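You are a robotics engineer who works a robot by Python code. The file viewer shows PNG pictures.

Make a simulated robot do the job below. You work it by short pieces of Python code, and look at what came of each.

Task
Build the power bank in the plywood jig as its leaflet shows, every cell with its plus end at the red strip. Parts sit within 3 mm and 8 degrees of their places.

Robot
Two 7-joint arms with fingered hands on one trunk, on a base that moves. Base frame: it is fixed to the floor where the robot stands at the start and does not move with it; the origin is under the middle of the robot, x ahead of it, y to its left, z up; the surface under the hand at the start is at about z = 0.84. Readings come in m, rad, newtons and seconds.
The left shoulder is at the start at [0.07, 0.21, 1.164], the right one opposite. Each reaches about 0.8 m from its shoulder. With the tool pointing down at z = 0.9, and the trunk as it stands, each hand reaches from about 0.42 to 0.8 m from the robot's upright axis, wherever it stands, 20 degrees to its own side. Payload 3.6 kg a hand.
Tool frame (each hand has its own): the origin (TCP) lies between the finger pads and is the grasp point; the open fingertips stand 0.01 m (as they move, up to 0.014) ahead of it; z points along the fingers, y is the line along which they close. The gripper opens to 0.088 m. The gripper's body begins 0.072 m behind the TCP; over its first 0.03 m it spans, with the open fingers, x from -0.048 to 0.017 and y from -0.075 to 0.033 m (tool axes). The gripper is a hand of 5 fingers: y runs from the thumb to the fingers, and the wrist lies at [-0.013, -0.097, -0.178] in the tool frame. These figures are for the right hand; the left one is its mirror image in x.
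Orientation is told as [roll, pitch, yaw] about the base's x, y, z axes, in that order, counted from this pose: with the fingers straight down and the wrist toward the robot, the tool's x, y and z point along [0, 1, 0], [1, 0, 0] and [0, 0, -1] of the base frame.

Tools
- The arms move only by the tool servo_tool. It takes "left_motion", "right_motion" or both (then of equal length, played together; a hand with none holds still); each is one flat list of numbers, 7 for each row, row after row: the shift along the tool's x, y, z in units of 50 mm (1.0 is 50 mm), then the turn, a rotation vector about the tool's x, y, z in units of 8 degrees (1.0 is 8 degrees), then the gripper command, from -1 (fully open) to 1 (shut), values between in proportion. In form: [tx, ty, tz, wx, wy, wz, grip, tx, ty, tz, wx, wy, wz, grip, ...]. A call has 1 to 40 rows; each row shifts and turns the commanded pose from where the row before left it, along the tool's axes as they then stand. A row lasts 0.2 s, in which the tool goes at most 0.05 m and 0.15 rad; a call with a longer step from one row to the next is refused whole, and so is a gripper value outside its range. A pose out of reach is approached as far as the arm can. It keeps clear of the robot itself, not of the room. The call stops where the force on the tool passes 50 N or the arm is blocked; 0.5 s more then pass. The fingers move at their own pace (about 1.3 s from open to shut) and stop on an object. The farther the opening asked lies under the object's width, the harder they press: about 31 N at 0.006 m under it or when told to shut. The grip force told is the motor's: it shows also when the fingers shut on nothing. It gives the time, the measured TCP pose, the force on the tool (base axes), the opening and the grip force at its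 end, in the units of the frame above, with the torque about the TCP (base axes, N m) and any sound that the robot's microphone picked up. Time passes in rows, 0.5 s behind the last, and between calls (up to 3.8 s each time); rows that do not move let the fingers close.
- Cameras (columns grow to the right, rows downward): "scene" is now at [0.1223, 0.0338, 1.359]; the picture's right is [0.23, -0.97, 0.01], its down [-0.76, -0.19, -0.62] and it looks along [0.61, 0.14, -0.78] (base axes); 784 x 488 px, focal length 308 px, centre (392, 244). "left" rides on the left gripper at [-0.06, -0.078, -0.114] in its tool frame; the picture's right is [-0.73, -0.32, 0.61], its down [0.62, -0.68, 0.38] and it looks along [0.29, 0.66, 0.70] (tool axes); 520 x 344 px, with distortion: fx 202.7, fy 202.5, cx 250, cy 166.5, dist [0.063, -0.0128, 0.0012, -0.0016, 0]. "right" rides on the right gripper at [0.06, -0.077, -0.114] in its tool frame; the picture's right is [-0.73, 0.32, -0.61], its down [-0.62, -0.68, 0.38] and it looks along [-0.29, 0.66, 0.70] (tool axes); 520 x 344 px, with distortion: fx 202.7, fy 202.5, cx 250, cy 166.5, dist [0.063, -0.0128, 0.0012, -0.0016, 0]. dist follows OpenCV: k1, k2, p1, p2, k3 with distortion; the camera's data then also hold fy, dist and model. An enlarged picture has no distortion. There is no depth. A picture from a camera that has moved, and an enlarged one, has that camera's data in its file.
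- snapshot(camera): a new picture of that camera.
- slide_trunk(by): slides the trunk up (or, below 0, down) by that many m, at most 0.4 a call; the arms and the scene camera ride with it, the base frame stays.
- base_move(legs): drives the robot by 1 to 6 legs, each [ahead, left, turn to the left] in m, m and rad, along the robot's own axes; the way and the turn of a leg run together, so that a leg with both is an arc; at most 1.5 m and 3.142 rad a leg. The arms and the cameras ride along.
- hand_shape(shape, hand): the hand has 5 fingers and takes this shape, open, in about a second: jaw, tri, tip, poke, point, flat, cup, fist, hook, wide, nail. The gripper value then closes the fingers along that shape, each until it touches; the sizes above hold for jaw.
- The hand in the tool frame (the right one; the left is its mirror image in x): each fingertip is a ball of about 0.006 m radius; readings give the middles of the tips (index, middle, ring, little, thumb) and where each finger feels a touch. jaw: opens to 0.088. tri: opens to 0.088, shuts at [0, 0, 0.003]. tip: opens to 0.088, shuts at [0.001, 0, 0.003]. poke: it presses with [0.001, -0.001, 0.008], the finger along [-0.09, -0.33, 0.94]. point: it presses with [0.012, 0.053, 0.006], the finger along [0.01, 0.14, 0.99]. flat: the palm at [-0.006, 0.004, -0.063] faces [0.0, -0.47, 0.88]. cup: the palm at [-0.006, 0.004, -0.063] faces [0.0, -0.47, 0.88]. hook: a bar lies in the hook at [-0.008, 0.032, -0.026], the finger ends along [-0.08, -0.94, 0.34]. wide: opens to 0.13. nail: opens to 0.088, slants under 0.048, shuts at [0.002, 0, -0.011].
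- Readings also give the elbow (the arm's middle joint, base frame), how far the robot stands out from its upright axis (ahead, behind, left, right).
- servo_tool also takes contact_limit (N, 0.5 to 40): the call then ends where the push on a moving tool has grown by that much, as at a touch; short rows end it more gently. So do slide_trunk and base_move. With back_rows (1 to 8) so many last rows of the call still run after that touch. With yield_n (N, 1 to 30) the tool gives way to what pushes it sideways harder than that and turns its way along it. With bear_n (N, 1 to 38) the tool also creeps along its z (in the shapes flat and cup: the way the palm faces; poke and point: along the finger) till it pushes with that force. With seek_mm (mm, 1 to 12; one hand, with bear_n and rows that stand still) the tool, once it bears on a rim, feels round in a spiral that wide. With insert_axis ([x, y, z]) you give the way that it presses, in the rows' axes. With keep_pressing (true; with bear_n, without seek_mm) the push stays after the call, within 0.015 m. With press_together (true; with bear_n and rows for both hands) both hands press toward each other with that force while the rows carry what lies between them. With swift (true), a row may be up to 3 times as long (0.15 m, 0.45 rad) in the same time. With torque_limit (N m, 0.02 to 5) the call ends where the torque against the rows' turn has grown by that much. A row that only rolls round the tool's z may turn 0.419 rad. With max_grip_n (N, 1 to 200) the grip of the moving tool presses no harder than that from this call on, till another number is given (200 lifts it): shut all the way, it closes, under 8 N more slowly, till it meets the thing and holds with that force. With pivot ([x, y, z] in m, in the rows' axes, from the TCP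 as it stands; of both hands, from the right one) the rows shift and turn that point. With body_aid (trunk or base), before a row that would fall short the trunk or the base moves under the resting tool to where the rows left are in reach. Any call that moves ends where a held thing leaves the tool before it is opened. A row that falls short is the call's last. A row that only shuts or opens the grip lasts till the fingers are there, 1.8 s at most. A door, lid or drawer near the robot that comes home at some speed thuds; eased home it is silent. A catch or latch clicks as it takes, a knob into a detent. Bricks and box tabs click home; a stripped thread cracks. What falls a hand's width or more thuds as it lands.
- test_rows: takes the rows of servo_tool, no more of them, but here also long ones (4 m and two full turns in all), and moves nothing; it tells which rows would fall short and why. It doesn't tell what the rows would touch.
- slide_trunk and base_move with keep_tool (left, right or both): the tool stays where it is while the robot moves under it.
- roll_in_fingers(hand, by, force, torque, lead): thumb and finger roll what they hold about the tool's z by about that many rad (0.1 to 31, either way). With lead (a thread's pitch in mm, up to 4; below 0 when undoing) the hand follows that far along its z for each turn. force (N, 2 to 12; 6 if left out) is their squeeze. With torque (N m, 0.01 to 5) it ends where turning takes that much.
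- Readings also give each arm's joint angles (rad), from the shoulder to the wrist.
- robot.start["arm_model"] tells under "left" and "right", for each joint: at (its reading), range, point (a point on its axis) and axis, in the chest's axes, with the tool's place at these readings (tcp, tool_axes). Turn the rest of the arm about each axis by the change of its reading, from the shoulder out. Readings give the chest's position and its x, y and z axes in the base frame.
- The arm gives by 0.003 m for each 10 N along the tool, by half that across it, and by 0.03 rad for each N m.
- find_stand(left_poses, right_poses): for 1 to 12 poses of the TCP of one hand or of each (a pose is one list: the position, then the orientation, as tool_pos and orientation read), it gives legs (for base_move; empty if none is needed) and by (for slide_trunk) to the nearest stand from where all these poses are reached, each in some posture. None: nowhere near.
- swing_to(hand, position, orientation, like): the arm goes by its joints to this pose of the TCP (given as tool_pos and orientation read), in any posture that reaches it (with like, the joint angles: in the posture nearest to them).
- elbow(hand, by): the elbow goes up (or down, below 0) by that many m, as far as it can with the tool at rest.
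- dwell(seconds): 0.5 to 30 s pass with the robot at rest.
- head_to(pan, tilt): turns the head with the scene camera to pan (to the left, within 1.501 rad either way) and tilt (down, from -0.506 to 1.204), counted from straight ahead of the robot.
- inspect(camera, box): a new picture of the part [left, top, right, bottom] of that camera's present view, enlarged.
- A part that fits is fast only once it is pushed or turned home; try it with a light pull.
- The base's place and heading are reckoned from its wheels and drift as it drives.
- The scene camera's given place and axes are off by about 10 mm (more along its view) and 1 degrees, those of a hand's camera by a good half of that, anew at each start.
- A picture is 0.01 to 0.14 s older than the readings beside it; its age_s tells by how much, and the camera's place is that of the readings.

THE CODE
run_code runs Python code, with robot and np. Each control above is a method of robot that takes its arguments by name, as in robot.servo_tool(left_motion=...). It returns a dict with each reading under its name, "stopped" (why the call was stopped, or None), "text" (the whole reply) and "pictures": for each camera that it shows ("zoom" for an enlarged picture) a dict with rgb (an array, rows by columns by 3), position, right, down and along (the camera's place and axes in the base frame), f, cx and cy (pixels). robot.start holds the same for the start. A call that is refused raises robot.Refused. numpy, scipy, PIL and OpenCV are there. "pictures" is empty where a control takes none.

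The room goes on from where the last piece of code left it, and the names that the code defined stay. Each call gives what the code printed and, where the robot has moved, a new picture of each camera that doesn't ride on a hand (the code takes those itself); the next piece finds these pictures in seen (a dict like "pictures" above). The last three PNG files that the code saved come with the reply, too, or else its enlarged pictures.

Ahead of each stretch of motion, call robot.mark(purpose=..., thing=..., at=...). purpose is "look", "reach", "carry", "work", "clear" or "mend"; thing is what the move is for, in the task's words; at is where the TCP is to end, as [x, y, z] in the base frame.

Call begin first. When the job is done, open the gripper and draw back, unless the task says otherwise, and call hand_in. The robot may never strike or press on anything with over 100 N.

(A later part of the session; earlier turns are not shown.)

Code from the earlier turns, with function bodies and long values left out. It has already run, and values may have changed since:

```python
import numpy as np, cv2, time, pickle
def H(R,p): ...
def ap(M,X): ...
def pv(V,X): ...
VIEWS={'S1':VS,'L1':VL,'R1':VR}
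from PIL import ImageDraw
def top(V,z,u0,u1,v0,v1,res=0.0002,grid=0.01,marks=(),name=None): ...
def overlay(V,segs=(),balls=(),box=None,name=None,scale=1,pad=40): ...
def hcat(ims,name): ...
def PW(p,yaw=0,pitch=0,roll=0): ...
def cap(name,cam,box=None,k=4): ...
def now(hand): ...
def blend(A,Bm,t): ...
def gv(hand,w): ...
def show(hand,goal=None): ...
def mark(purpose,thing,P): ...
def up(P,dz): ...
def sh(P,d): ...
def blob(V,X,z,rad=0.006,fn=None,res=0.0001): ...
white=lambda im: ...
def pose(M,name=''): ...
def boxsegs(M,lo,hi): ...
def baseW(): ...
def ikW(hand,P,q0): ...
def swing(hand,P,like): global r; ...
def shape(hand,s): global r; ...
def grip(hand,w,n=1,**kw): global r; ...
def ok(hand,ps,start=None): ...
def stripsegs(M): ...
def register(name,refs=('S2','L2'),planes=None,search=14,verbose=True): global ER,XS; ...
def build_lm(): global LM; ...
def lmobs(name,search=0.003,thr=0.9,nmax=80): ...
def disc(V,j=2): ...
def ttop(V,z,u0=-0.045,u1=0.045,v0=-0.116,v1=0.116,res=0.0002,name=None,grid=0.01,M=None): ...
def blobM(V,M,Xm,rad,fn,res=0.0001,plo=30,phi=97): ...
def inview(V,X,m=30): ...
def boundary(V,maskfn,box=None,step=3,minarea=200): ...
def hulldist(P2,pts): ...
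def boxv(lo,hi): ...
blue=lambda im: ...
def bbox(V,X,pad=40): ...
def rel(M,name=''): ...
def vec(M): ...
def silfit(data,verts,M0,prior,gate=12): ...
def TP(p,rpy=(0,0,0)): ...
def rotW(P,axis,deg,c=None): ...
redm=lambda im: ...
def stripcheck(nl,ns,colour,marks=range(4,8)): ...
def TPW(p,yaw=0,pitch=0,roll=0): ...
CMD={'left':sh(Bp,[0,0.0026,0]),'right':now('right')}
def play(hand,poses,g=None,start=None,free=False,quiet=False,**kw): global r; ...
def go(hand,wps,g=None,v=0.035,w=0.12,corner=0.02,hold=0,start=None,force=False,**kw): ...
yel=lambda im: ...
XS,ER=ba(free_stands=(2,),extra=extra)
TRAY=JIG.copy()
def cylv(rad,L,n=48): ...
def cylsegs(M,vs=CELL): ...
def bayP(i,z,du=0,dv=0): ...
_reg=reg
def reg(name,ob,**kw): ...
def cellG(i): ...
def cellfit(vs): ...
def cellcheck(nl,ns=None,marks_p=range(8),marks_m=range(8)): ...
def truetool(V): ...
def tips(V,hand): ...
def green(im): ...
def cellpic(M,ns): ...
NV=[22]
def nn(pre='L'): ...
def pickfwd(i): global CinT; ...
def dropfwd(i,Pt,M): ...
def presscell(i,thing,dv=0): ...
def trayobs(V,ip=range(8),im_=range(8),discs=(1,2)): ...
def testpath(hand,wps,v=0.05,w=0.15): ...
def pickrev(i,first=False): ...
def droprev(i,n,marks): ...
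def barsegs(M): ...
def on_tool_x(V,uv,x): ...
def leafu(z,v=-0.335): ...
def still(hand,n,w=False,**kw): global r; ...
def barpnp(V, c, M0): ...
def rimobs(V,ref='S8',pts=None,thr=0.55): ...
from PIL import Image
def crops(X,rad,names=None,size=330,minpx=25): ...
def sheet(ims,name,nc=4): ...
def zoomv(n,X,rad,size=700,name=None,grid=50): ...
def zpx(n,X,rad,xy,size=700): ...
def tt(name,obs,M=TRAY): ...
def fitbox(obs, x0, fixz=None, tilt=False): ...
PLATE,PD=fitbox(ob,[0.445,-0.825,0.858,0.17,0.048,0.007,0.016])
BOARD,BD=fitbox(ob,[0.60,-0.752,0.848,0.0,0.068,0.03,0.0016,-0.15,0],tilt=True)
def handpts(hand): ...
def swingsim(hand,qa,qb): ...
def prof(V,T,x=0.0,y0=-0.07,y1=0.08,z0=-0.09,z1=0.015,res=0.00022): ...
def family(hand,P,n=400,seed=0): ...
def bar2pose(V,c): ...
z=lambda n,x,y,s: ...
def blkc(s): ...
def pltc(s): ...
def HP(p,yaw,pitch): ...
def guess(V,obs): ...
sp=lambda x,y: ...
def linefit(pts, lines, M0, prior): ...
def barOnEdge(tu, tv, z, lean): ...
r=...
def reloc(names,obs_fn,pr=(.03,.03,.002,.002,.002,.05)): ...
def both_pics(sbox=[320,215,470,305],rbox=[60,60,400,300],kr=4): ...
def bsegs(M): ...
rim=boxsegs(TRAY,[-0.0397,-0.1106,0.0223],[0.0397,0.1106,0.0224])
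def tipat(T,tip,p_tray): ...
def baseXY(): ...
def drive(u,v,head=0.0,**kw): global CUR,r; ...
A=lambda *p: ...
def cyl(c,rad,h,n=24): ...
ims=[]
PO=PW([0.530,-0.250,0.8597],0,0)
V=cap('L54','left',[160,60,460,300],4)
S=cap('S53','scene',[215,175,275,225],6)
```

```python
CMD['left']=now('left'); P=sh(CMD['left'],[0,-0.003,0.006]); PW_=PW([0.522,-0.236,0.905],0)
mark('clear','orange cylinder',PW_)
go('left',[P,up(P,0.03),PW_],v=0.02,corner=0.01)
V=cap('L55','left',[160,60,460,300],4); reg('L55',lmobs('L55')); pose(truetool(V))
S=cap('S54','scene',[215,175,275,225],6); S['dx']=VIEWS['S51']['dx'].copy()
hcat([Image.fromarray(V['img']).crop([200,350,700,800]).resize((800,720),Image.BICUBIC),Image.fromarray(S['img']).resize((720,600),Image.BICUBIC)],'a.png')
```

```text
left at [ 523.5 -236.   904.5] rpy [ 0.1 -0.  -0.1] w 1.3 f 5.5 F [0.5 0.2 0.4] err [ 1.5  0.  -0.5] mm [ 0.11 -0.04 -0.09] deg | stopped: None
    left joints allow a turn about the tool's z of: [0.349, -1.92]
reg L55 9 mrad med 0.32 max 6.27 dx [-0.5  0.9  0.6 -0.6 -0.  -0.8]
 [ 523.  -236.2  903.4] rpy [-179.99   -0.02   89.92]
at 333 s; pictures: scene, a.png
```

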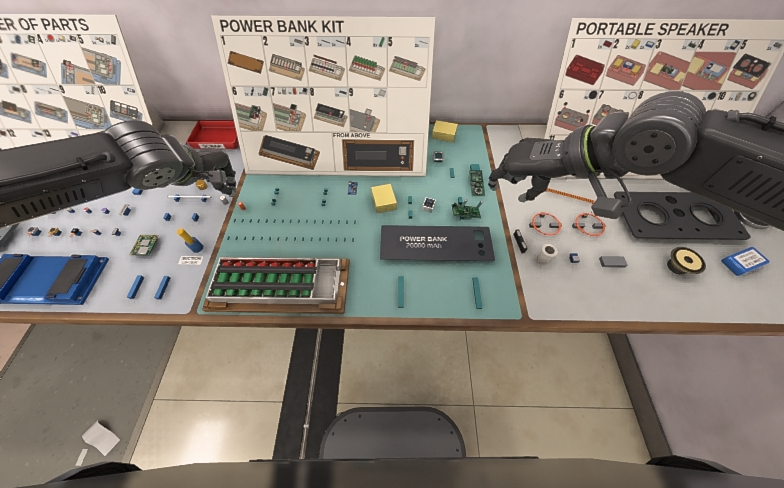

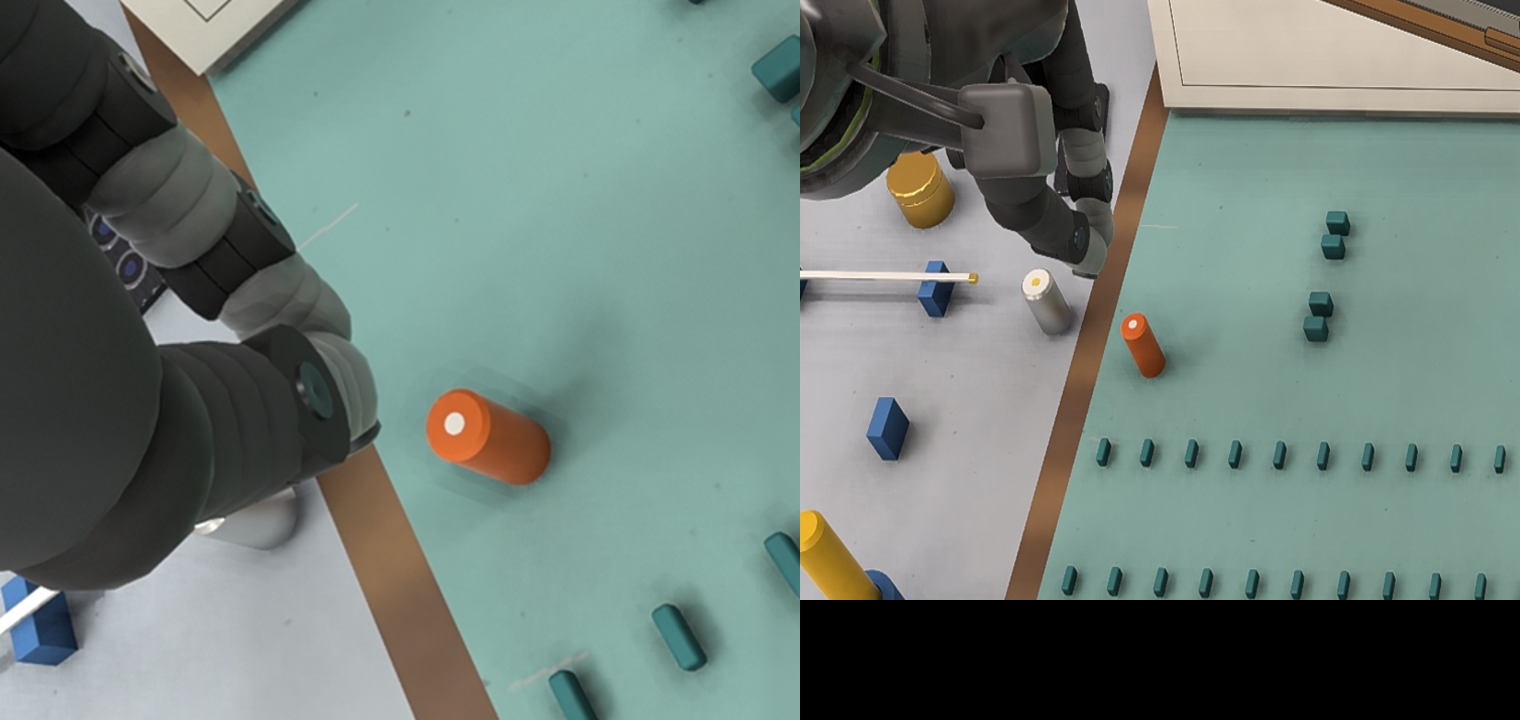

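```python
GP=PW([0.4471,-0.8157,0.8555],99.8)
mark('reach','port plate',GP)
shape('right','tri')
CMD['right']=now('right')
go('right',[up(GP,0.06),up(GP,0.016)],g=gv('right',0.02),v=0.035,corner=0.03)
V=cap('R36','right',[0,40,400,344],4); reg('R36',lmobs('R36')); pose(truetool(V)); print(r['right_fingertips'],r['right_joint angles'])
psegs=lambda M:boxsegs(M,[-PD[0]/2,-PD[1]/2,-PD[2]],[PD[0]/2,PD[1]/2,0])
overlay(V,psegs(PLATE),balls=[(p,0.0055) for p in tips(V,'right')[[0,1,4]]],name='a.png',scale=2,pad=100)
```

```text
tri 0.0816 [[0.0076, 0.0502, 0.0023], [-0.0073, 0.0451, 0.0031], [-0.0209, -0.0059, -0.046], [-0.0314, -0.0067, -0.0521], [0.0003, -0.0488, 0.0018]]
right at [ 446.2 -816.8  870.6] rpy [-0.   0.  99.6] w 19.8 f 0.0 F [ 0.3 -0.4 -0.5] err [-0.9 -1.1 -0.9] mm [-0.   -0.04 -0.19] deg | stopped: None
    right joints allow a turn about the tool's z of: [2.269, -1.222]
reg R36 9 mrad med 0.46 max 3.41 dx [-0.3  0.3  0.1  0.1 -0.1  0.9]
 [ 448.  -817.2  871.8] rpy [ 179.92   -0.08 -170.44]
[[0.0067, 0.0151, 0.0027], [-0.0074, 0.0161, 0.0025], [-0.0209, -0.0059, -0.046], [-0.0314, -0.0067, -0.0521], [-0.0005, -0.0171, 0.0034]] [1.094, 1.035, -1.382, 1.506, 2.005, -1.182, -1.45]
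at 337 s; pictures: scene, a.png
```

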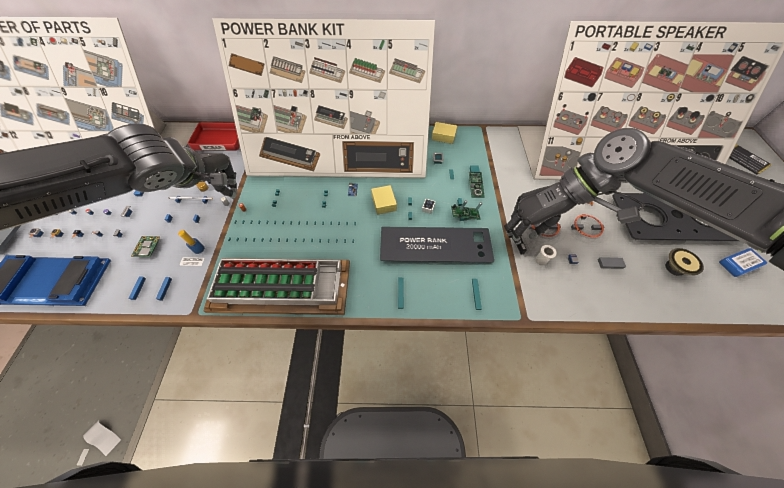

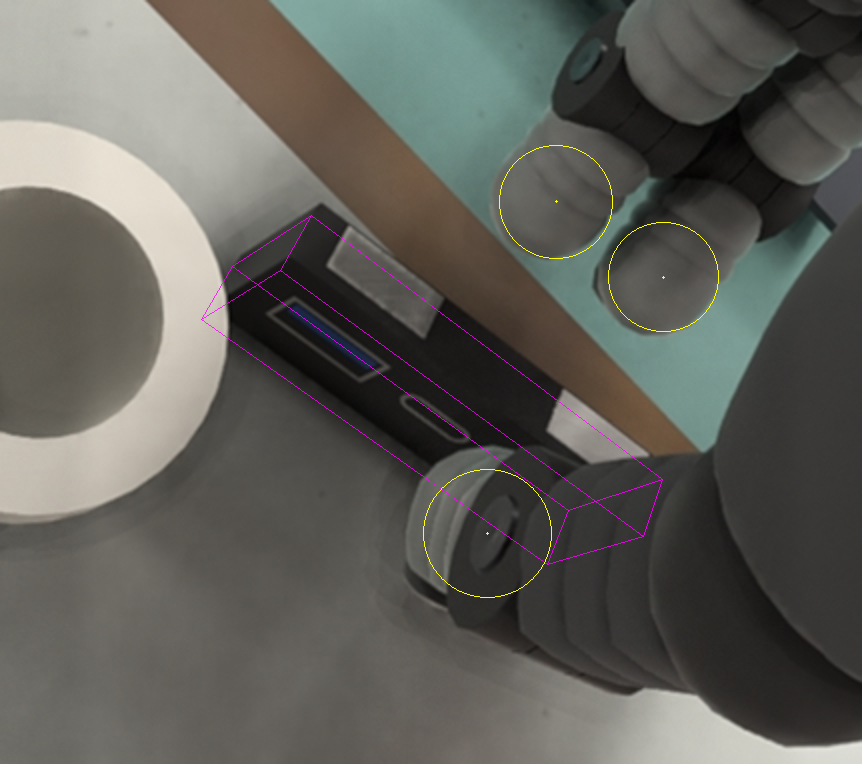

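```python
CMD['right']=truetool(V); G=sh(GP,[-0.0002,0.001,0])
play('right',[up(G,0.011),up(G,0.005),up(G,0.001),G],contact_limit=4)
grip('right',None,n=2,max_grip_n=9)
G=CMD['right'].copy()
mark('carry','port plate',TPW([0,-107.2,20.8],90))
play('right',[up(G,0.003),up(G,0.010),up(G,0.019),up(G,0.024)])
V=cap('R37','right',[0,40,400,344],4); reg('R37',lmobs('R37')); pose(truetool(V))
P2T=np.linalg.inv(G)@sh(PLATE,[0,0.001,0])
overlay(V,psegs(truetool(V)@P2T),name='a.png',scale=3,pad=50)
```

```text
right at [ 445.7 -814.3  856.3] rpy [ -0.4   0.  100.1] w 19.8 f 0.0 F [ 0.5  0.2 -0.8] err [-1.2  0.4  0.8] mm [ 0.07 -0.43  0.27] deg | stopped: None
    right joints allow a turn about the tool's z of: [2.269, -1.396]
right at [ 445.7 -814.4  856.2] rpy [ -0.4   0.  100.1] w 3.8 f 9.1 F [0.5 1.  0.1] | stopped: None
    right_touch: [[0.0073, 0.003, 0.0023], [-0.007, 0.0045, 0.0018], -, -, [0.0, -0.0032, 0.002]]
    right joints allow a turn about the tool's z of: [2.269, -1.396]
    tips [[7.8, 7.3, 2.7], [-7.2, 7.9, 3.4], [-20.5, -6.1, -50.5], [-29.2, -6.9, -56.4], [0.0, -8.3, 1.6]]
right at [ 447.6 -814.1  879.7] rpy [ -0.4   0.1 100.1] w 3.8 f 8.8 F [-0.3  0.3  1.3] err [0.7 0.6 0.2] mm [ 0.01 -0.44  0.27] deg | stopped: None
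    right_touch: [[0.007, 0.0029, 0.003], [-0.0067, 0.0043, 0.002], -, -, [-0.0007, -0.0034, 0.0017]]
    right joints allow a turn about the tool's z of: [2.094, -1.222]
reg R37 no landmarks
 [ 447.7 -814.4  881.8] rpy [-179.99    0.39 -169.86]
at 342 s; pictures: scene, a.png
```

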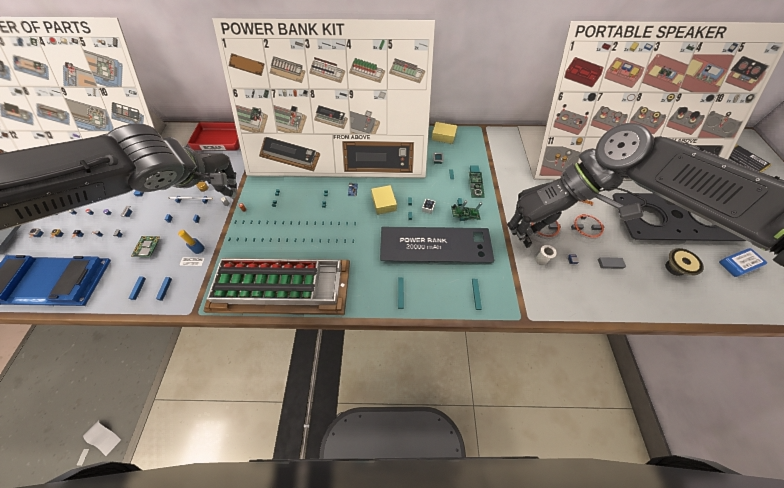

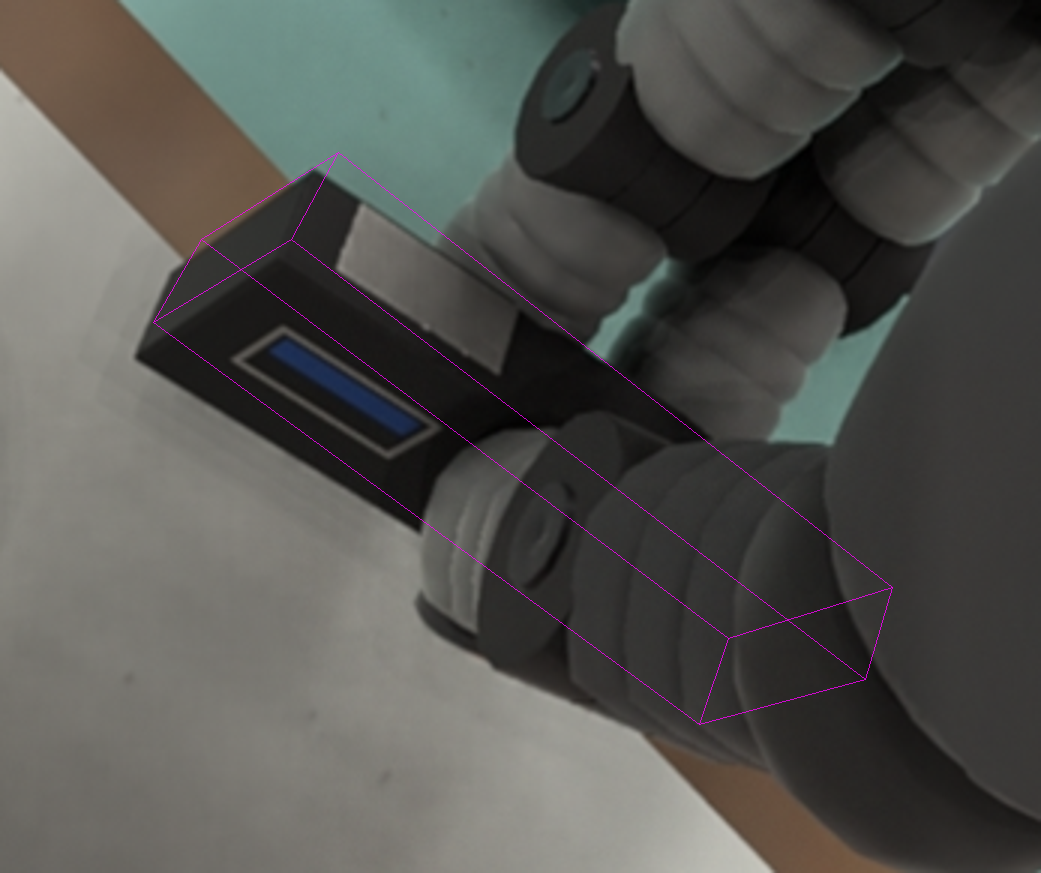

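```python
PSEAT=TP([0,-107.25,22.2])
Ph=TPW([0,-107.7,42],85.5)
go('right',[PW([0.44,-0.80,0.905],98),up(Ph,0.015),Ph],v=0.04,corner=0.04,free=True)
V=cap('R38','right',[0,40,400,344],4); reg('R38',lmobs('R38')+trayobs(V,(),(),(1,2))); rel(truetool(V)); rel(now('right'))
S=cap('S55','scene',[200,225,380,320],6); reg('S55',lmobs('S55')+[disc(S,1)]*5)
VL=cap('L56','left',[330,40,520,280],5); reg('L56',lmobs('L56')+trayobs(VL,(),(),(1,2)))
Mh=truetool(V)@P2T
overlay(V,psegs(PSEAT)+rim,name='a.png',scale=1.0)
hcat([zoomv('S55',Mh[:3,3],0.04,grid=20),zoomv('L56',Mh[:3,3],0.04,grid=20)],'b.png'); zoomv('R38',ap(Mh,[-0.01,0,-0.008]),0.024,name='c.png',grid=20,size=900)
```

```text
right at [ 344.6 -460.9  893.5] rpy [-0.2  0.2 85.9] w 1.1 f 8.9 F [-0.4 -0.4  0.4] err [-3.6 -0.9  0.8] mm [-0.24 -0.19  0.51] deg | stopped: None
    right_touch: [[0.0075, 0.0032, 0.0028], [-0.0067, 0.0044, 0.0031], -, -, [0.0012, -0.004, 0.0032]]
    right joints allow a turn about the tool's z of: [2.094, -1.92]
reg R38 13 mrad med 0.38 max 2.60 dx [-0.7  1.1 -0.8 -0.9  1.5 -2.3]
 in tray [  -2.3 -109.5   41.8] rpy [-179.76    0.32  175.92]
 in tray [  -3.6 -108.7   42.8] rpy [-179.77    0.21  176.01]
reg S55 5 mrad med 0.06 max 0.06 dx [-1.1  0.8 -0.8 -3.2 -5.6 -1.2]
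reg L56 no landmarks
Traceback (most recent call last):
  File "code192", line 10, in <module>
    hcat([zoomv('S55',Mh[:3,3],0.04,grid=20),zoomv('L56',Mh[:3,3],0.04,grid=20)],'b.png'); zoomv('R38',ap(Mh,[-0.01,0,-0.008]),0.024,name='c.png',grid=20,size=900)
                                             ~~~~~^^^^^^^^^^^^^^^^^^^^^^^^^^^^^
  File "code110", line 9, in zoomv
    I=Image.fromarray(V['img']).crop([x0,y0,x0+2*rp,y0+2*rp]).resize((size,size),Image.BICUBIC); d=ImageDraw.Draw(I,'RGBA')
      ~~~~~~~~~~~~~~~~~~~~~~~~~~~~~~^^^^^^^^^^^^^^^^^^^^^^^^^
ValueError: Coordinate 'right' is less than 'left'
at 345 s; pictures: scene, a.png
```

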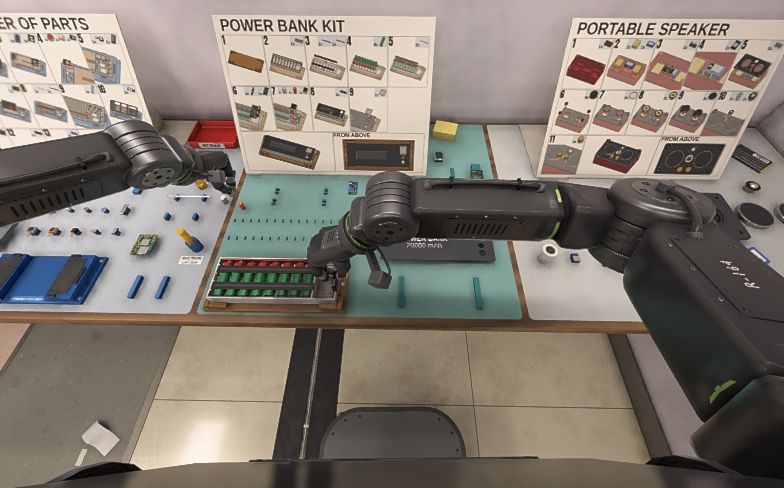

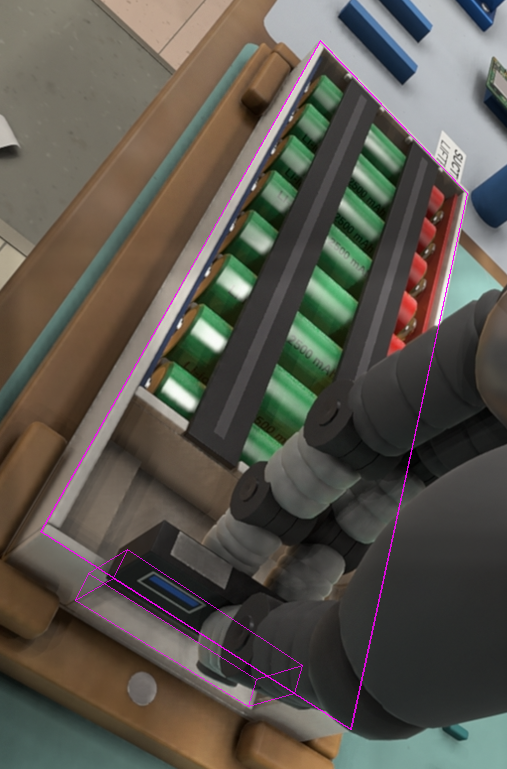

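```python
V=cap('R39','right',[170,130,330,290],6); V['dx']=VIEWS['R38']['dx'].copy()
S=VIEWS['S55']; S['dx']=VIEWS['S51']['dx'].copy()
zoomv('R39',ap(Mh,[-0.006,0,-0.012]),0.034,name='c.png',grid=50,size=1100)
zoomv('S55',ap(Mh,[-0.01,0,-0.01]),0.045,name='b.png',grid=20,size=900)
overlay(S,rim,name='a.png',scale=1.5)
```

```text
at 345 s; pictures: c.png, b.png, a.png
```

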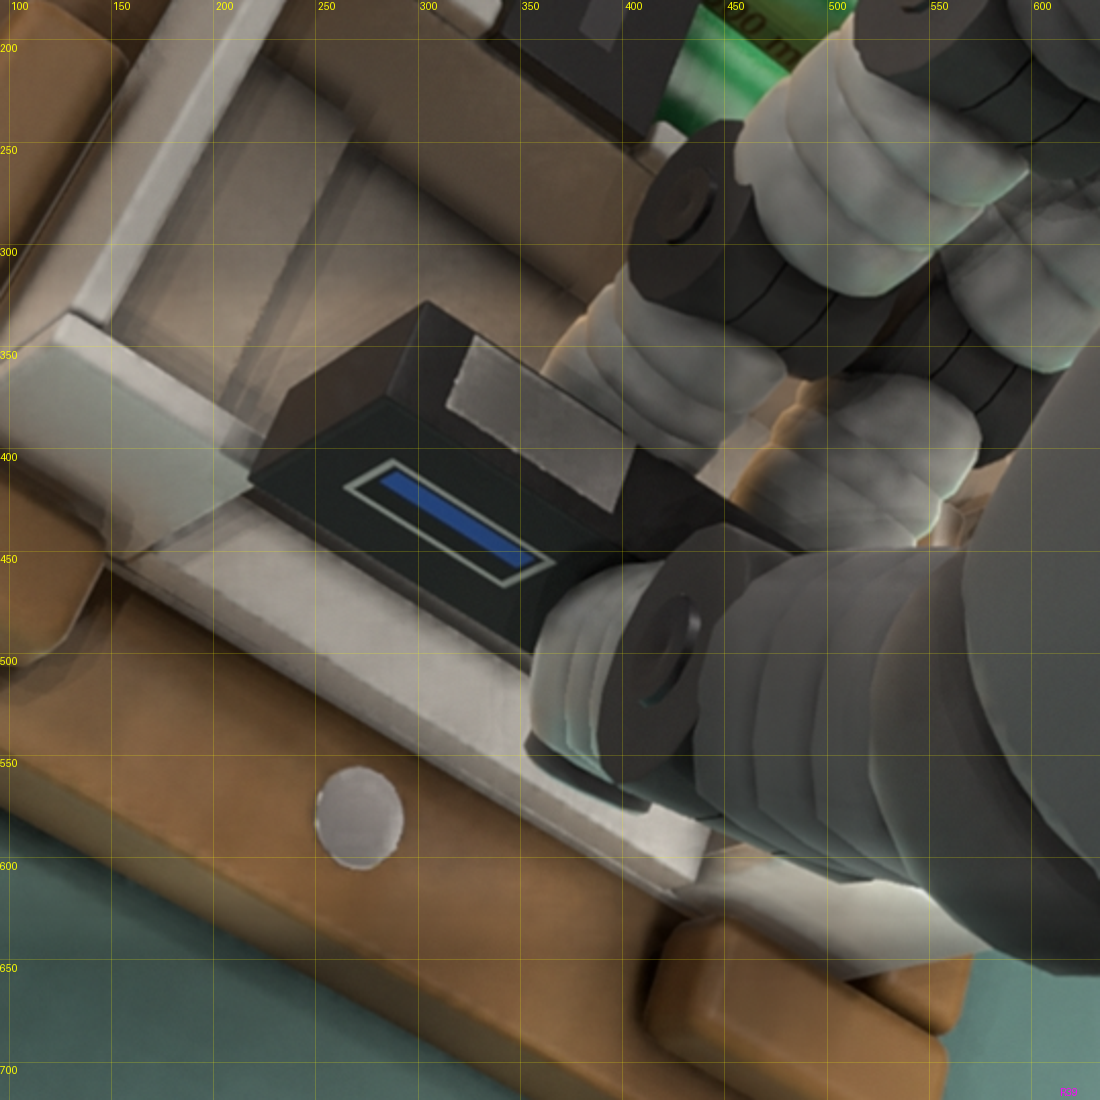

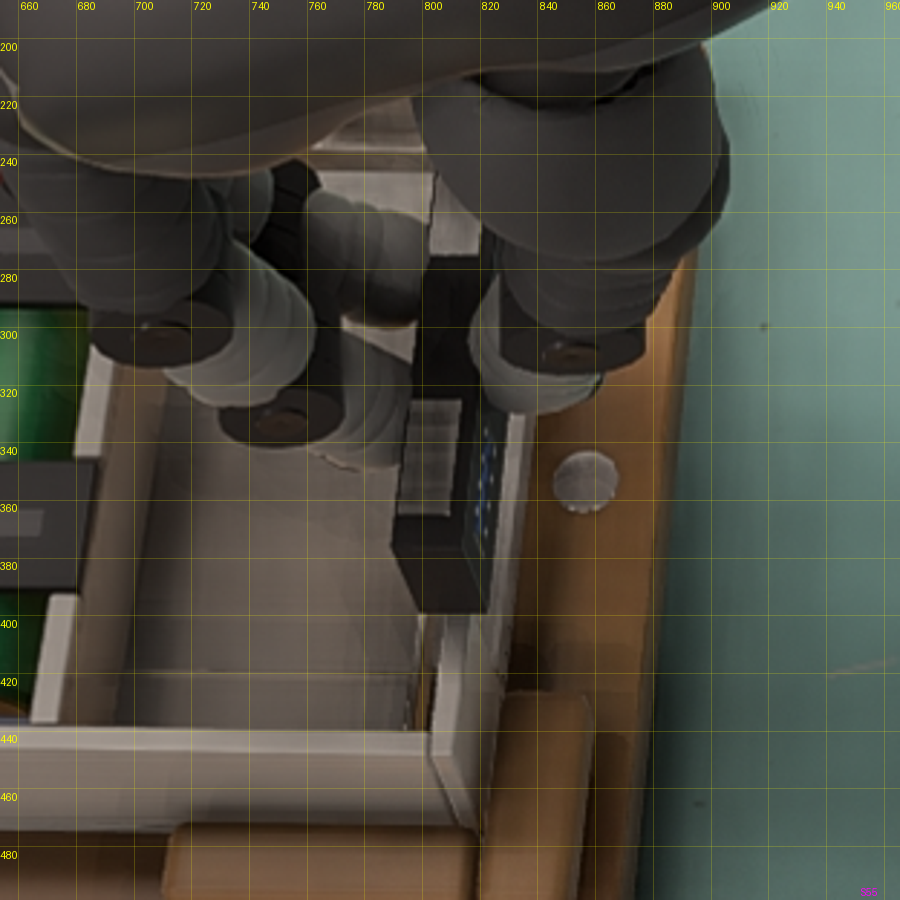

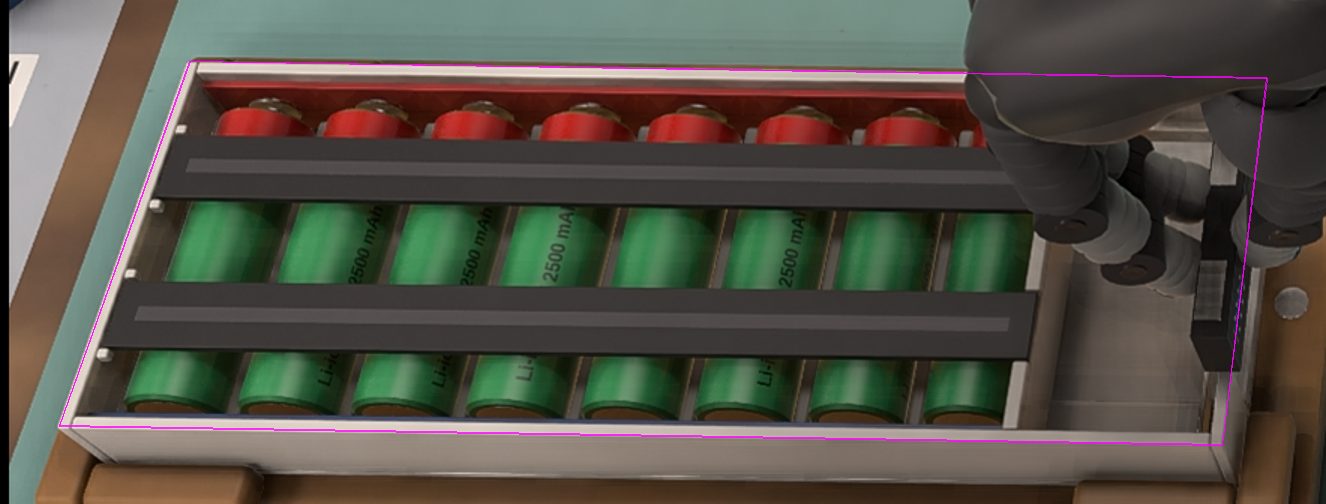

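```python
TX=lambda *p:ap(TRAY,np.array(p)/1000)
dj=XS[('man','jig',1)] if abs(ap(np.linalg.inv(TRAY),XS[('man','jig',1)])[1]+0.12)<0.02 else XS[('man','jig',2)]; print(np.round(ap(np.linalg.inv(TRAY),dj)*1000,1))
djl=XS[('man','jig',2)] if dj is XS[('man','jig',1)] else XS[('man','jig',1)]
_reg('S55',[(TX(-39.7,-110.6,22.4),A(810,448.5)),(dj,A(856.3,353.5))]*3+lmobs('S55')+[(djl,blob(S,djl,djl[2],0.006,white))]*0,pr=(.002,.002))
print(pv(V,TX(-39.7,-110.6,22.4)),pv(V,dj),pv(V,TX(24.2,-110.7,5.7)),pv(V,TX(-24.4,-110.6,22.2)))
ob=lmobs('R38')+trayobs(VIEWS['R38'],(),(),(1,2))
a_,b_,c_=PD[0]/2,PD[1]/2,PD[2]
Mh=linefit([(V,[-a_,b_,0],(304.5,328)),(V,[-a_,-b_,0],(285,374)),(V,[-a_,-b_,-c_],(217,416)),(V,[-a_,b_,-c_],(237,372)),(S,[-a_,b_,0],(789,376.5)),(S,[-a_,-b_,0],(814,377)),(S,[-a_,b_,-c_],(799,399)),(S,[-a_,-b_,-c_],(823,399.5))],
 [(V,[-a_,b_,0],[a_,b_,0],(488,450)),(V,[-a_,-b_,-c_],[a_,-b_,-c_],(355,502)),(S,[-a_,b_,0],[a_,b_,0],(802,275))],Mh,[.02,.02,.02,1,1,1])
rel(Mh); P2T=np.linalg.inv(truetool(V))@Mh
hcat([overlay(V,psegs(Mh)+psegs(PSEAT),scale=2),overlay(S,psegs(Mh)+psegs(PSEAT),scale=3)],'a.png')
```

```text
[   0.  -116.9    0.3]
reg S55 6 mrad med 0.11 max 0.11 dx [ 0.5  0.2 -0.3 -0.   0.5  0.1]
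[120.1703 345.8045] [271.7263 579.6655] [435.2182 611.8431] [222.1009 411.6853]
fit rms 0.23 max 0.49
 in tray [  -2.7 -109.5   42.2] rpy [-0.8  -0.62  0.37]
at 345 s; pictures: a.png
```

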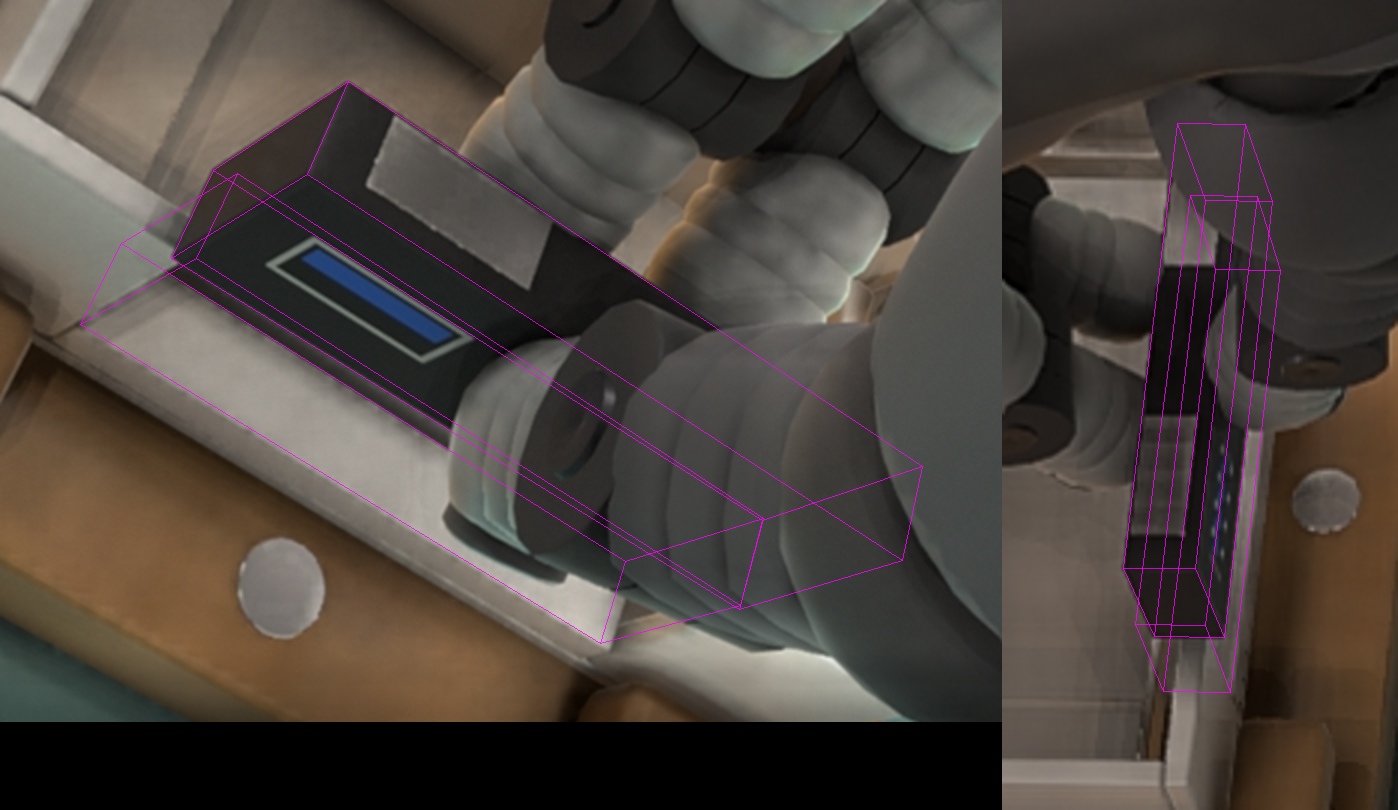

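```python
CMD['right']=truetool(V)
PT=TP([0.1,-107.5,22.2])@np.linalg.inv(P2T)
play('right',[up(PT,0.019),up(PT,0.018),up(PT,0.018)])
def rpic(box=[0,40,400,344],k=4):
    n=nn('R'); V=cap(n,'right',box,k); reg(n,lmobs(n)+trayobs(V,(),(),(1,2))); print(n); return V
def lpic(box=[130,40,520,344],k=4):
    n=nn('L'); V=cap(n,'left',box,k); reg(n,lmobs(n)+trayobs(V,(),(),(1,2))); print(n); return V
NV[0]=100
V=rpic(); Mh=truetool(V)@P2T; rel(Mh)
overlay(V,psegs(Mh)+rim[:1],box=[500,400,1150,950],scale=1.8,name='a.png')
```

```text
right at [ 348.2 -459.3  889.9] rpy [ 0.4 -0.6 85.2] w 1.1 f 9.0 F [-0.2  0.2 -0.3] err [-0.6  0.5 -0.6] mm [ 0.06  0.05 -0.17] deg | stopped: None
    right_touch: [[0.0078, 0.0033, 0.0027], [-0.0062, 0.0041, 0.0029], -, -, [0.0013, -0.003, 0.0027]]
    right joints allow a turn about the tool's z of: [0.873, -1.92]
reg R101 10 mrad med 0.18 max 1.34 dx [-0.3  1.4 -0.8 -2.1  1.9 -0.6]
R101
 in tray [   1.2 -108.7   40.6] rpy [ 0.09  0.   -0.14]
at 346 s; pictures: scene, a.png
```

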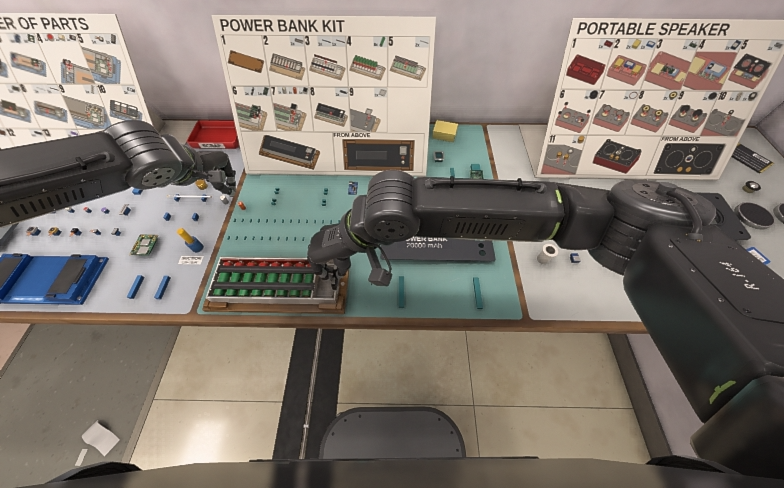

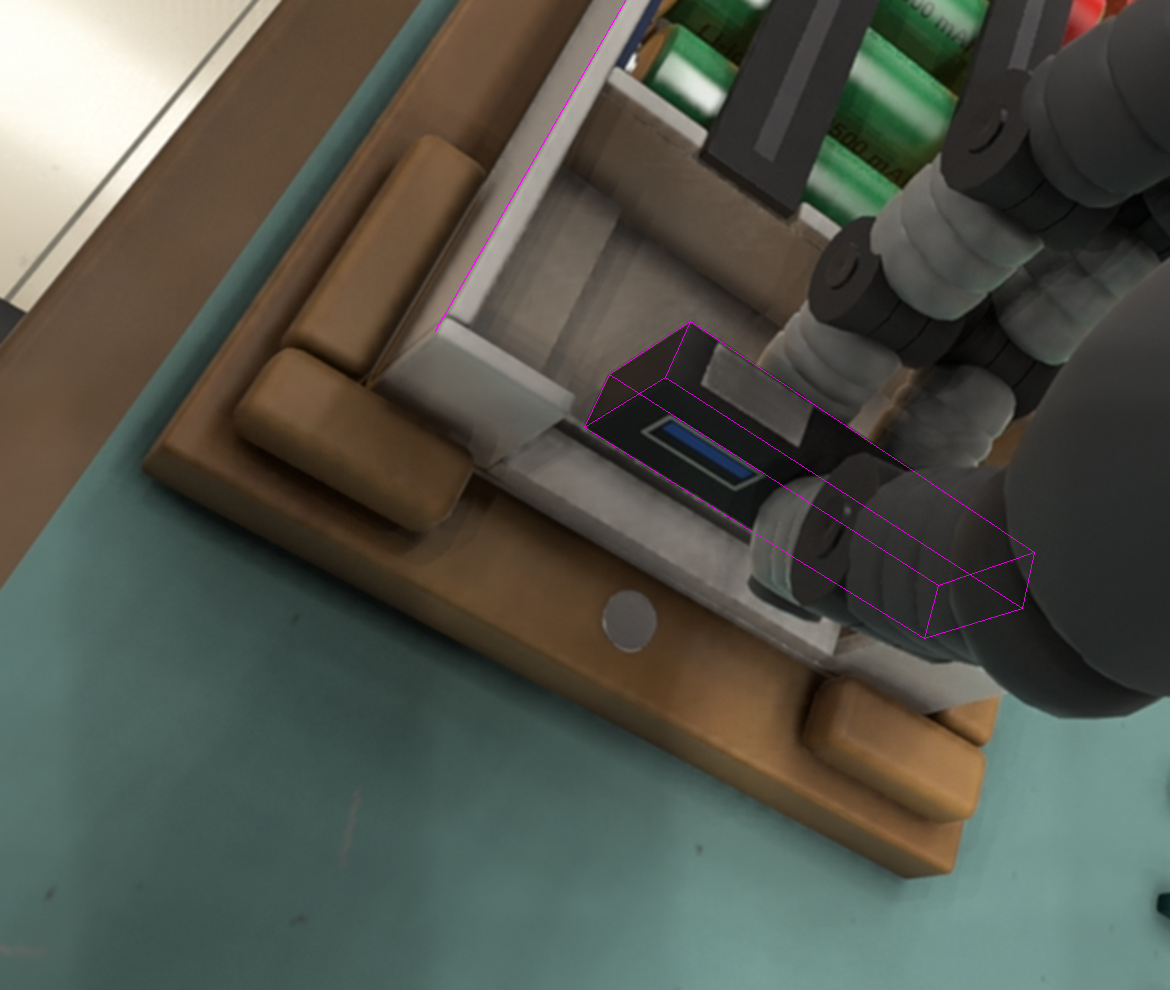

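```python
CMD['right']=blend(truetool(V),CMD['right'],0.15)
play('right',[up(PT,z_) for z_ in (0.018,0.0165,0.013,0.009,0.005,0.002,0.0005)],contact_limit=3.5)
V=rpic(); Mh=truetool(V)@P2T; rel(Mh)
overlay(V,psegs(PSEAT)+rim[:1],box=[500,400,1150,950],scale=1.8,name='a.png')
```

```text
right at [ 347.8 -458.3  873.3] rpy [ 0.4 -0.6 85.2] w 1.4 f 8.9 F [ 0.2 -0.6 -0.4] err [-1.   1.5  0.3] mm [ 0.06  0.05 -0.17] deg | stopped: None
    right_touch: [[0.0081, 0.0028, 0.0031], [-0.0083, 0.0043, 0.003], -, -, [0.0009, -0.0025, 0.0033]]
    right joints allow a turn about the tool's z of: [0.873, -1.92]
reg R102 9 mrad med 0.76 max 3.15 dx [-0.7  1.9 -0.8 -1.2  1.9  0.3]
R102
 in tray [   0.5 -107.5   22.9] rpy [ 0.09 -0.04 -0.12]
at 348 s; pictures: scene, a.png
```

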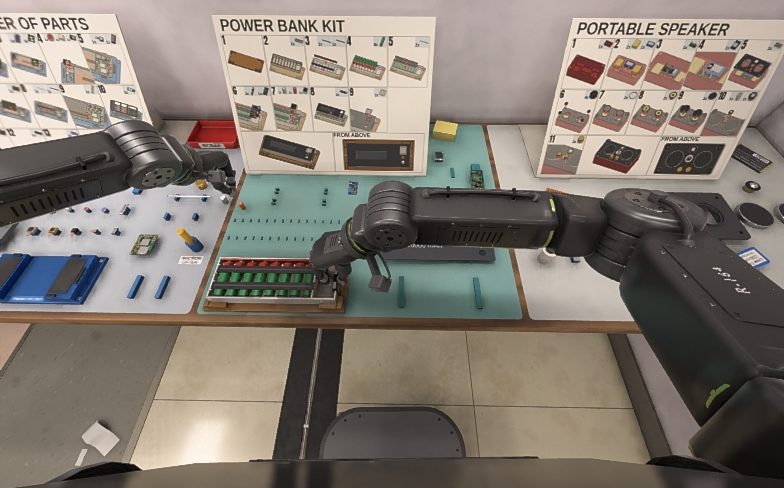

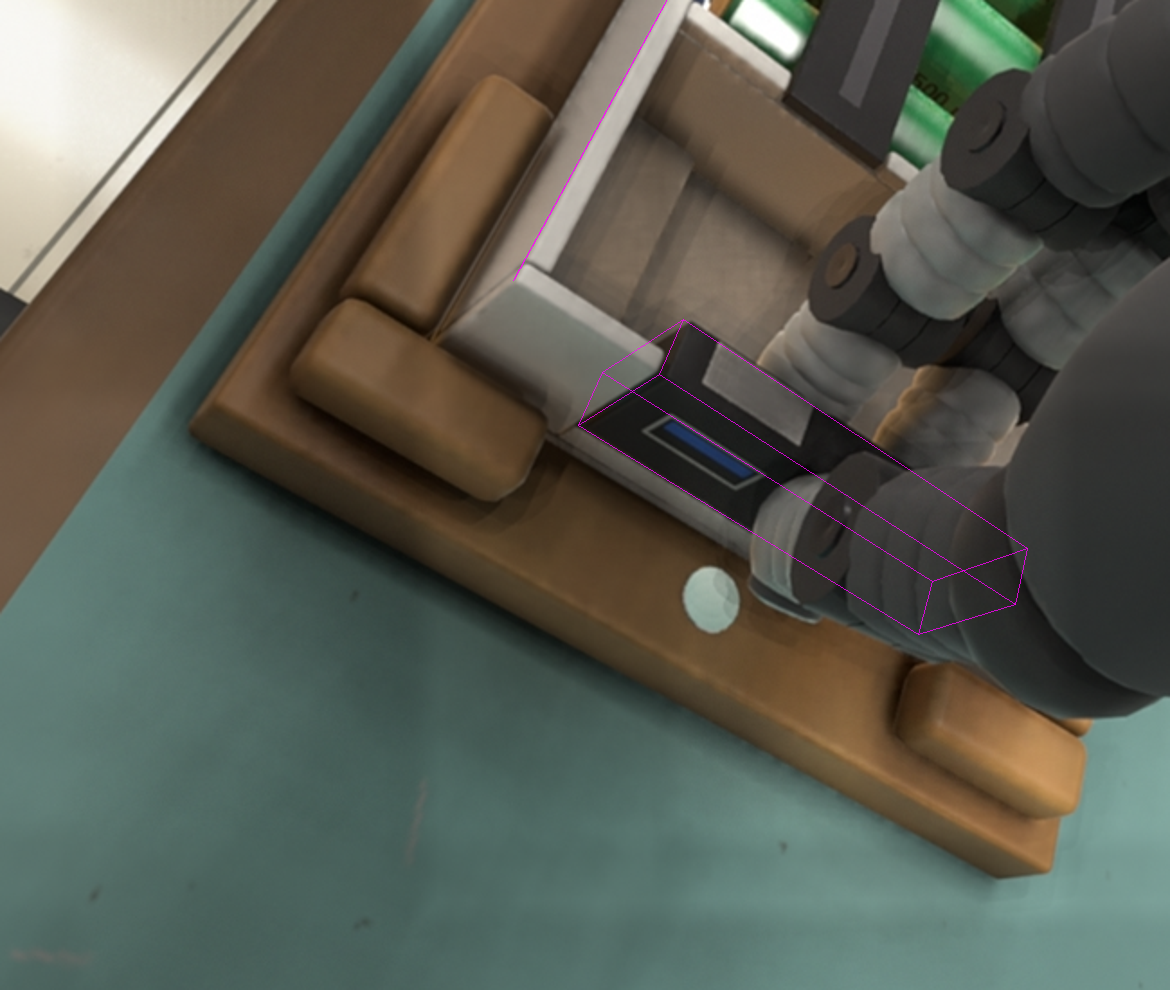

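```python
mark('work','port plate',PT)
still('right',5,bear_n=7)
V=rpic(); rel(truetool(V)@P2T)
overlay(V,psegs(PSEAT)+rim[:1],box=[500,400,1150,950],scale=1.8,name='a.png')
```

```text
right at [ 346.3 -458.7  872.4] rpy [ 0.3 -0.7 85.2] w 1.0 f 8.9 F [-1.6 -1.2  7. ] | stopped: None
    right_touch: [[0.0056, 0.0029, 0.0043], [-0.008, 0.0033, 0.0029], -, -, [0.0011, -0.0044, 0.0027]]
    right joints allow a turn about the tool's z of: [0.873, -1.92]
    heard: snap
    tips [[7.1, 5.5, 4.3], [-0.1, -8.0, 3.3]]
reg R103 11 mrad med 1.18 max 2.00 dx [ 0.7  1.8 -0.1 -0.7  0.7 -0.7]
R103
 in tray [  -0.3 -107.2   22. ] rpy [ 0.11 -0.1  -0.16]
at 349 s; pictures: scene, a.png
```

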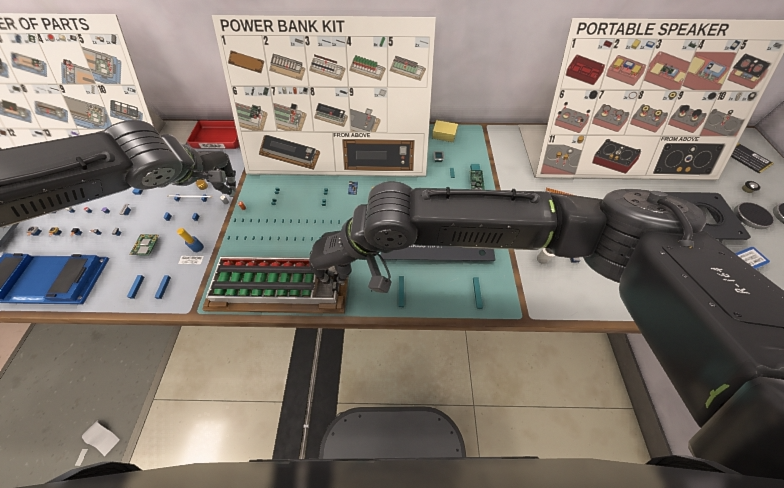

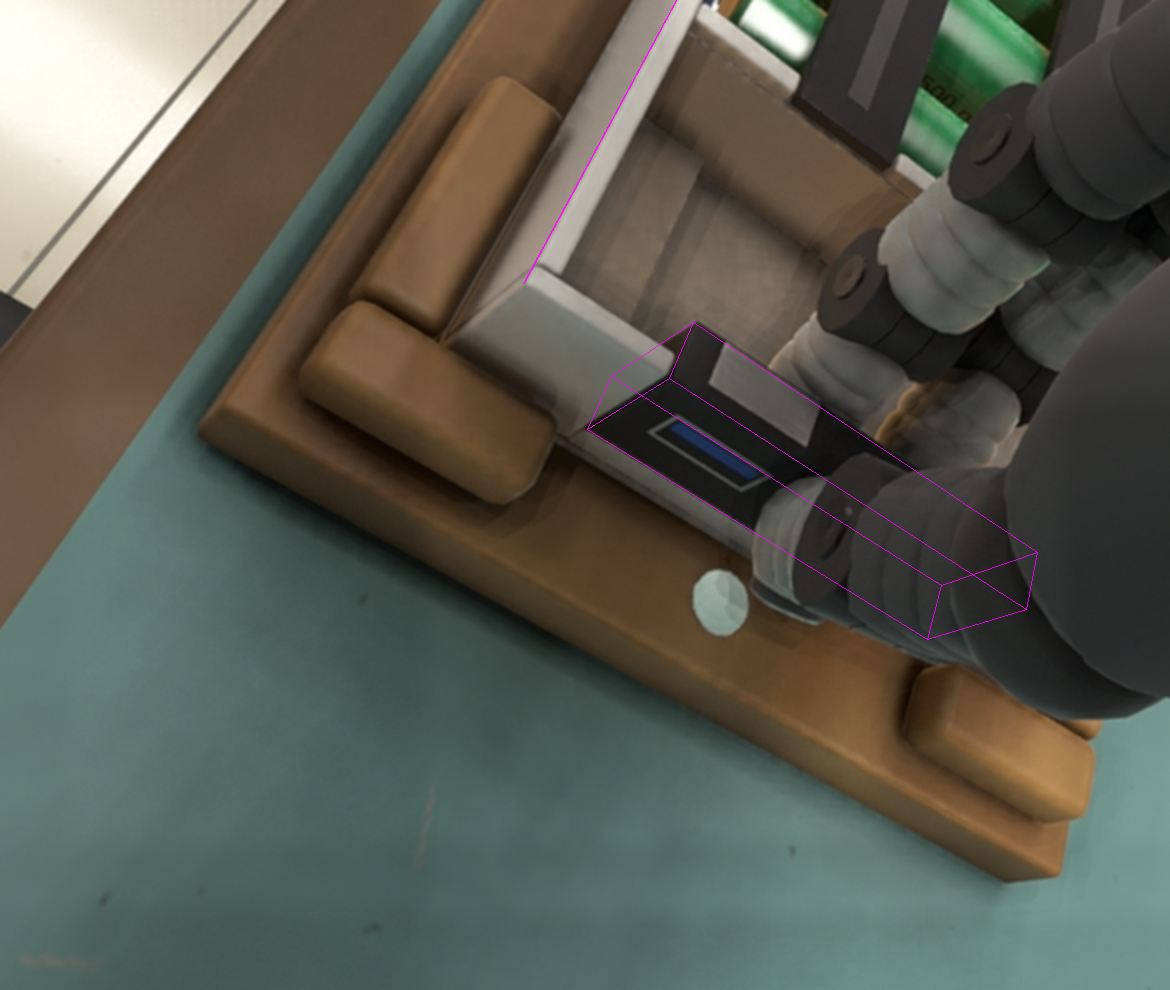

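```python
RN=np.array([[-1,0,0],[0,1,0],[0,0,-1.]])  # tool axes in the board frame (yaw 90)
print(np.round(PW([0,0,0],90)[:3,:3],2))
GBD=BOARD@H(RN,[-0.0015,0,-0.0008-0.0091]); pose(GBD)
BSEAT=TP([0,-86.8,6.1]); REL=np.linalg.inv(BOARD)@GBD
for P in (GBD,up(GBD,0.03),up(GBD,0.06),up(BSEAT,0.022)@REL):
    q,m=ikW('right',P,r['right_joint angles']); print(np.round(q,2),round(m,2))
top(VIEWS['S19'],0.844,0.49,0.70,-0.82,-0.61,res=0.00022,name='a.png')
hcat([zoomv('R18',[0.56,-0.72,0.86],0.08,grid=50),zoomv('S51',[0.56,-0.72,0.86],0.08,grid=50)],'b.png')
```

```text
[[-1.  0.  0.]
 [ 0.  1.  0.]
 [ 0.  0. -1.]]
 [ 603.7 -750.2  838.4] rpy [ 179.37   11.7  -178.9 ]
[ 1.16  0.57 -1.37  0.92  1.96 -1.02 -1.56] 0.4
[ 1.22  0.62 -1.39  1.    1.96 -1.03 -1.49] 0.38
[ 1.28  0.65 -1.42  1.06  1.98 -1.05 -1.44] 0.36
[ 1.15  0.25 -1.6   1.78  1.14 -0.89  0.  ] 0.52
at 349 s; pictures: a.png, b.png
```

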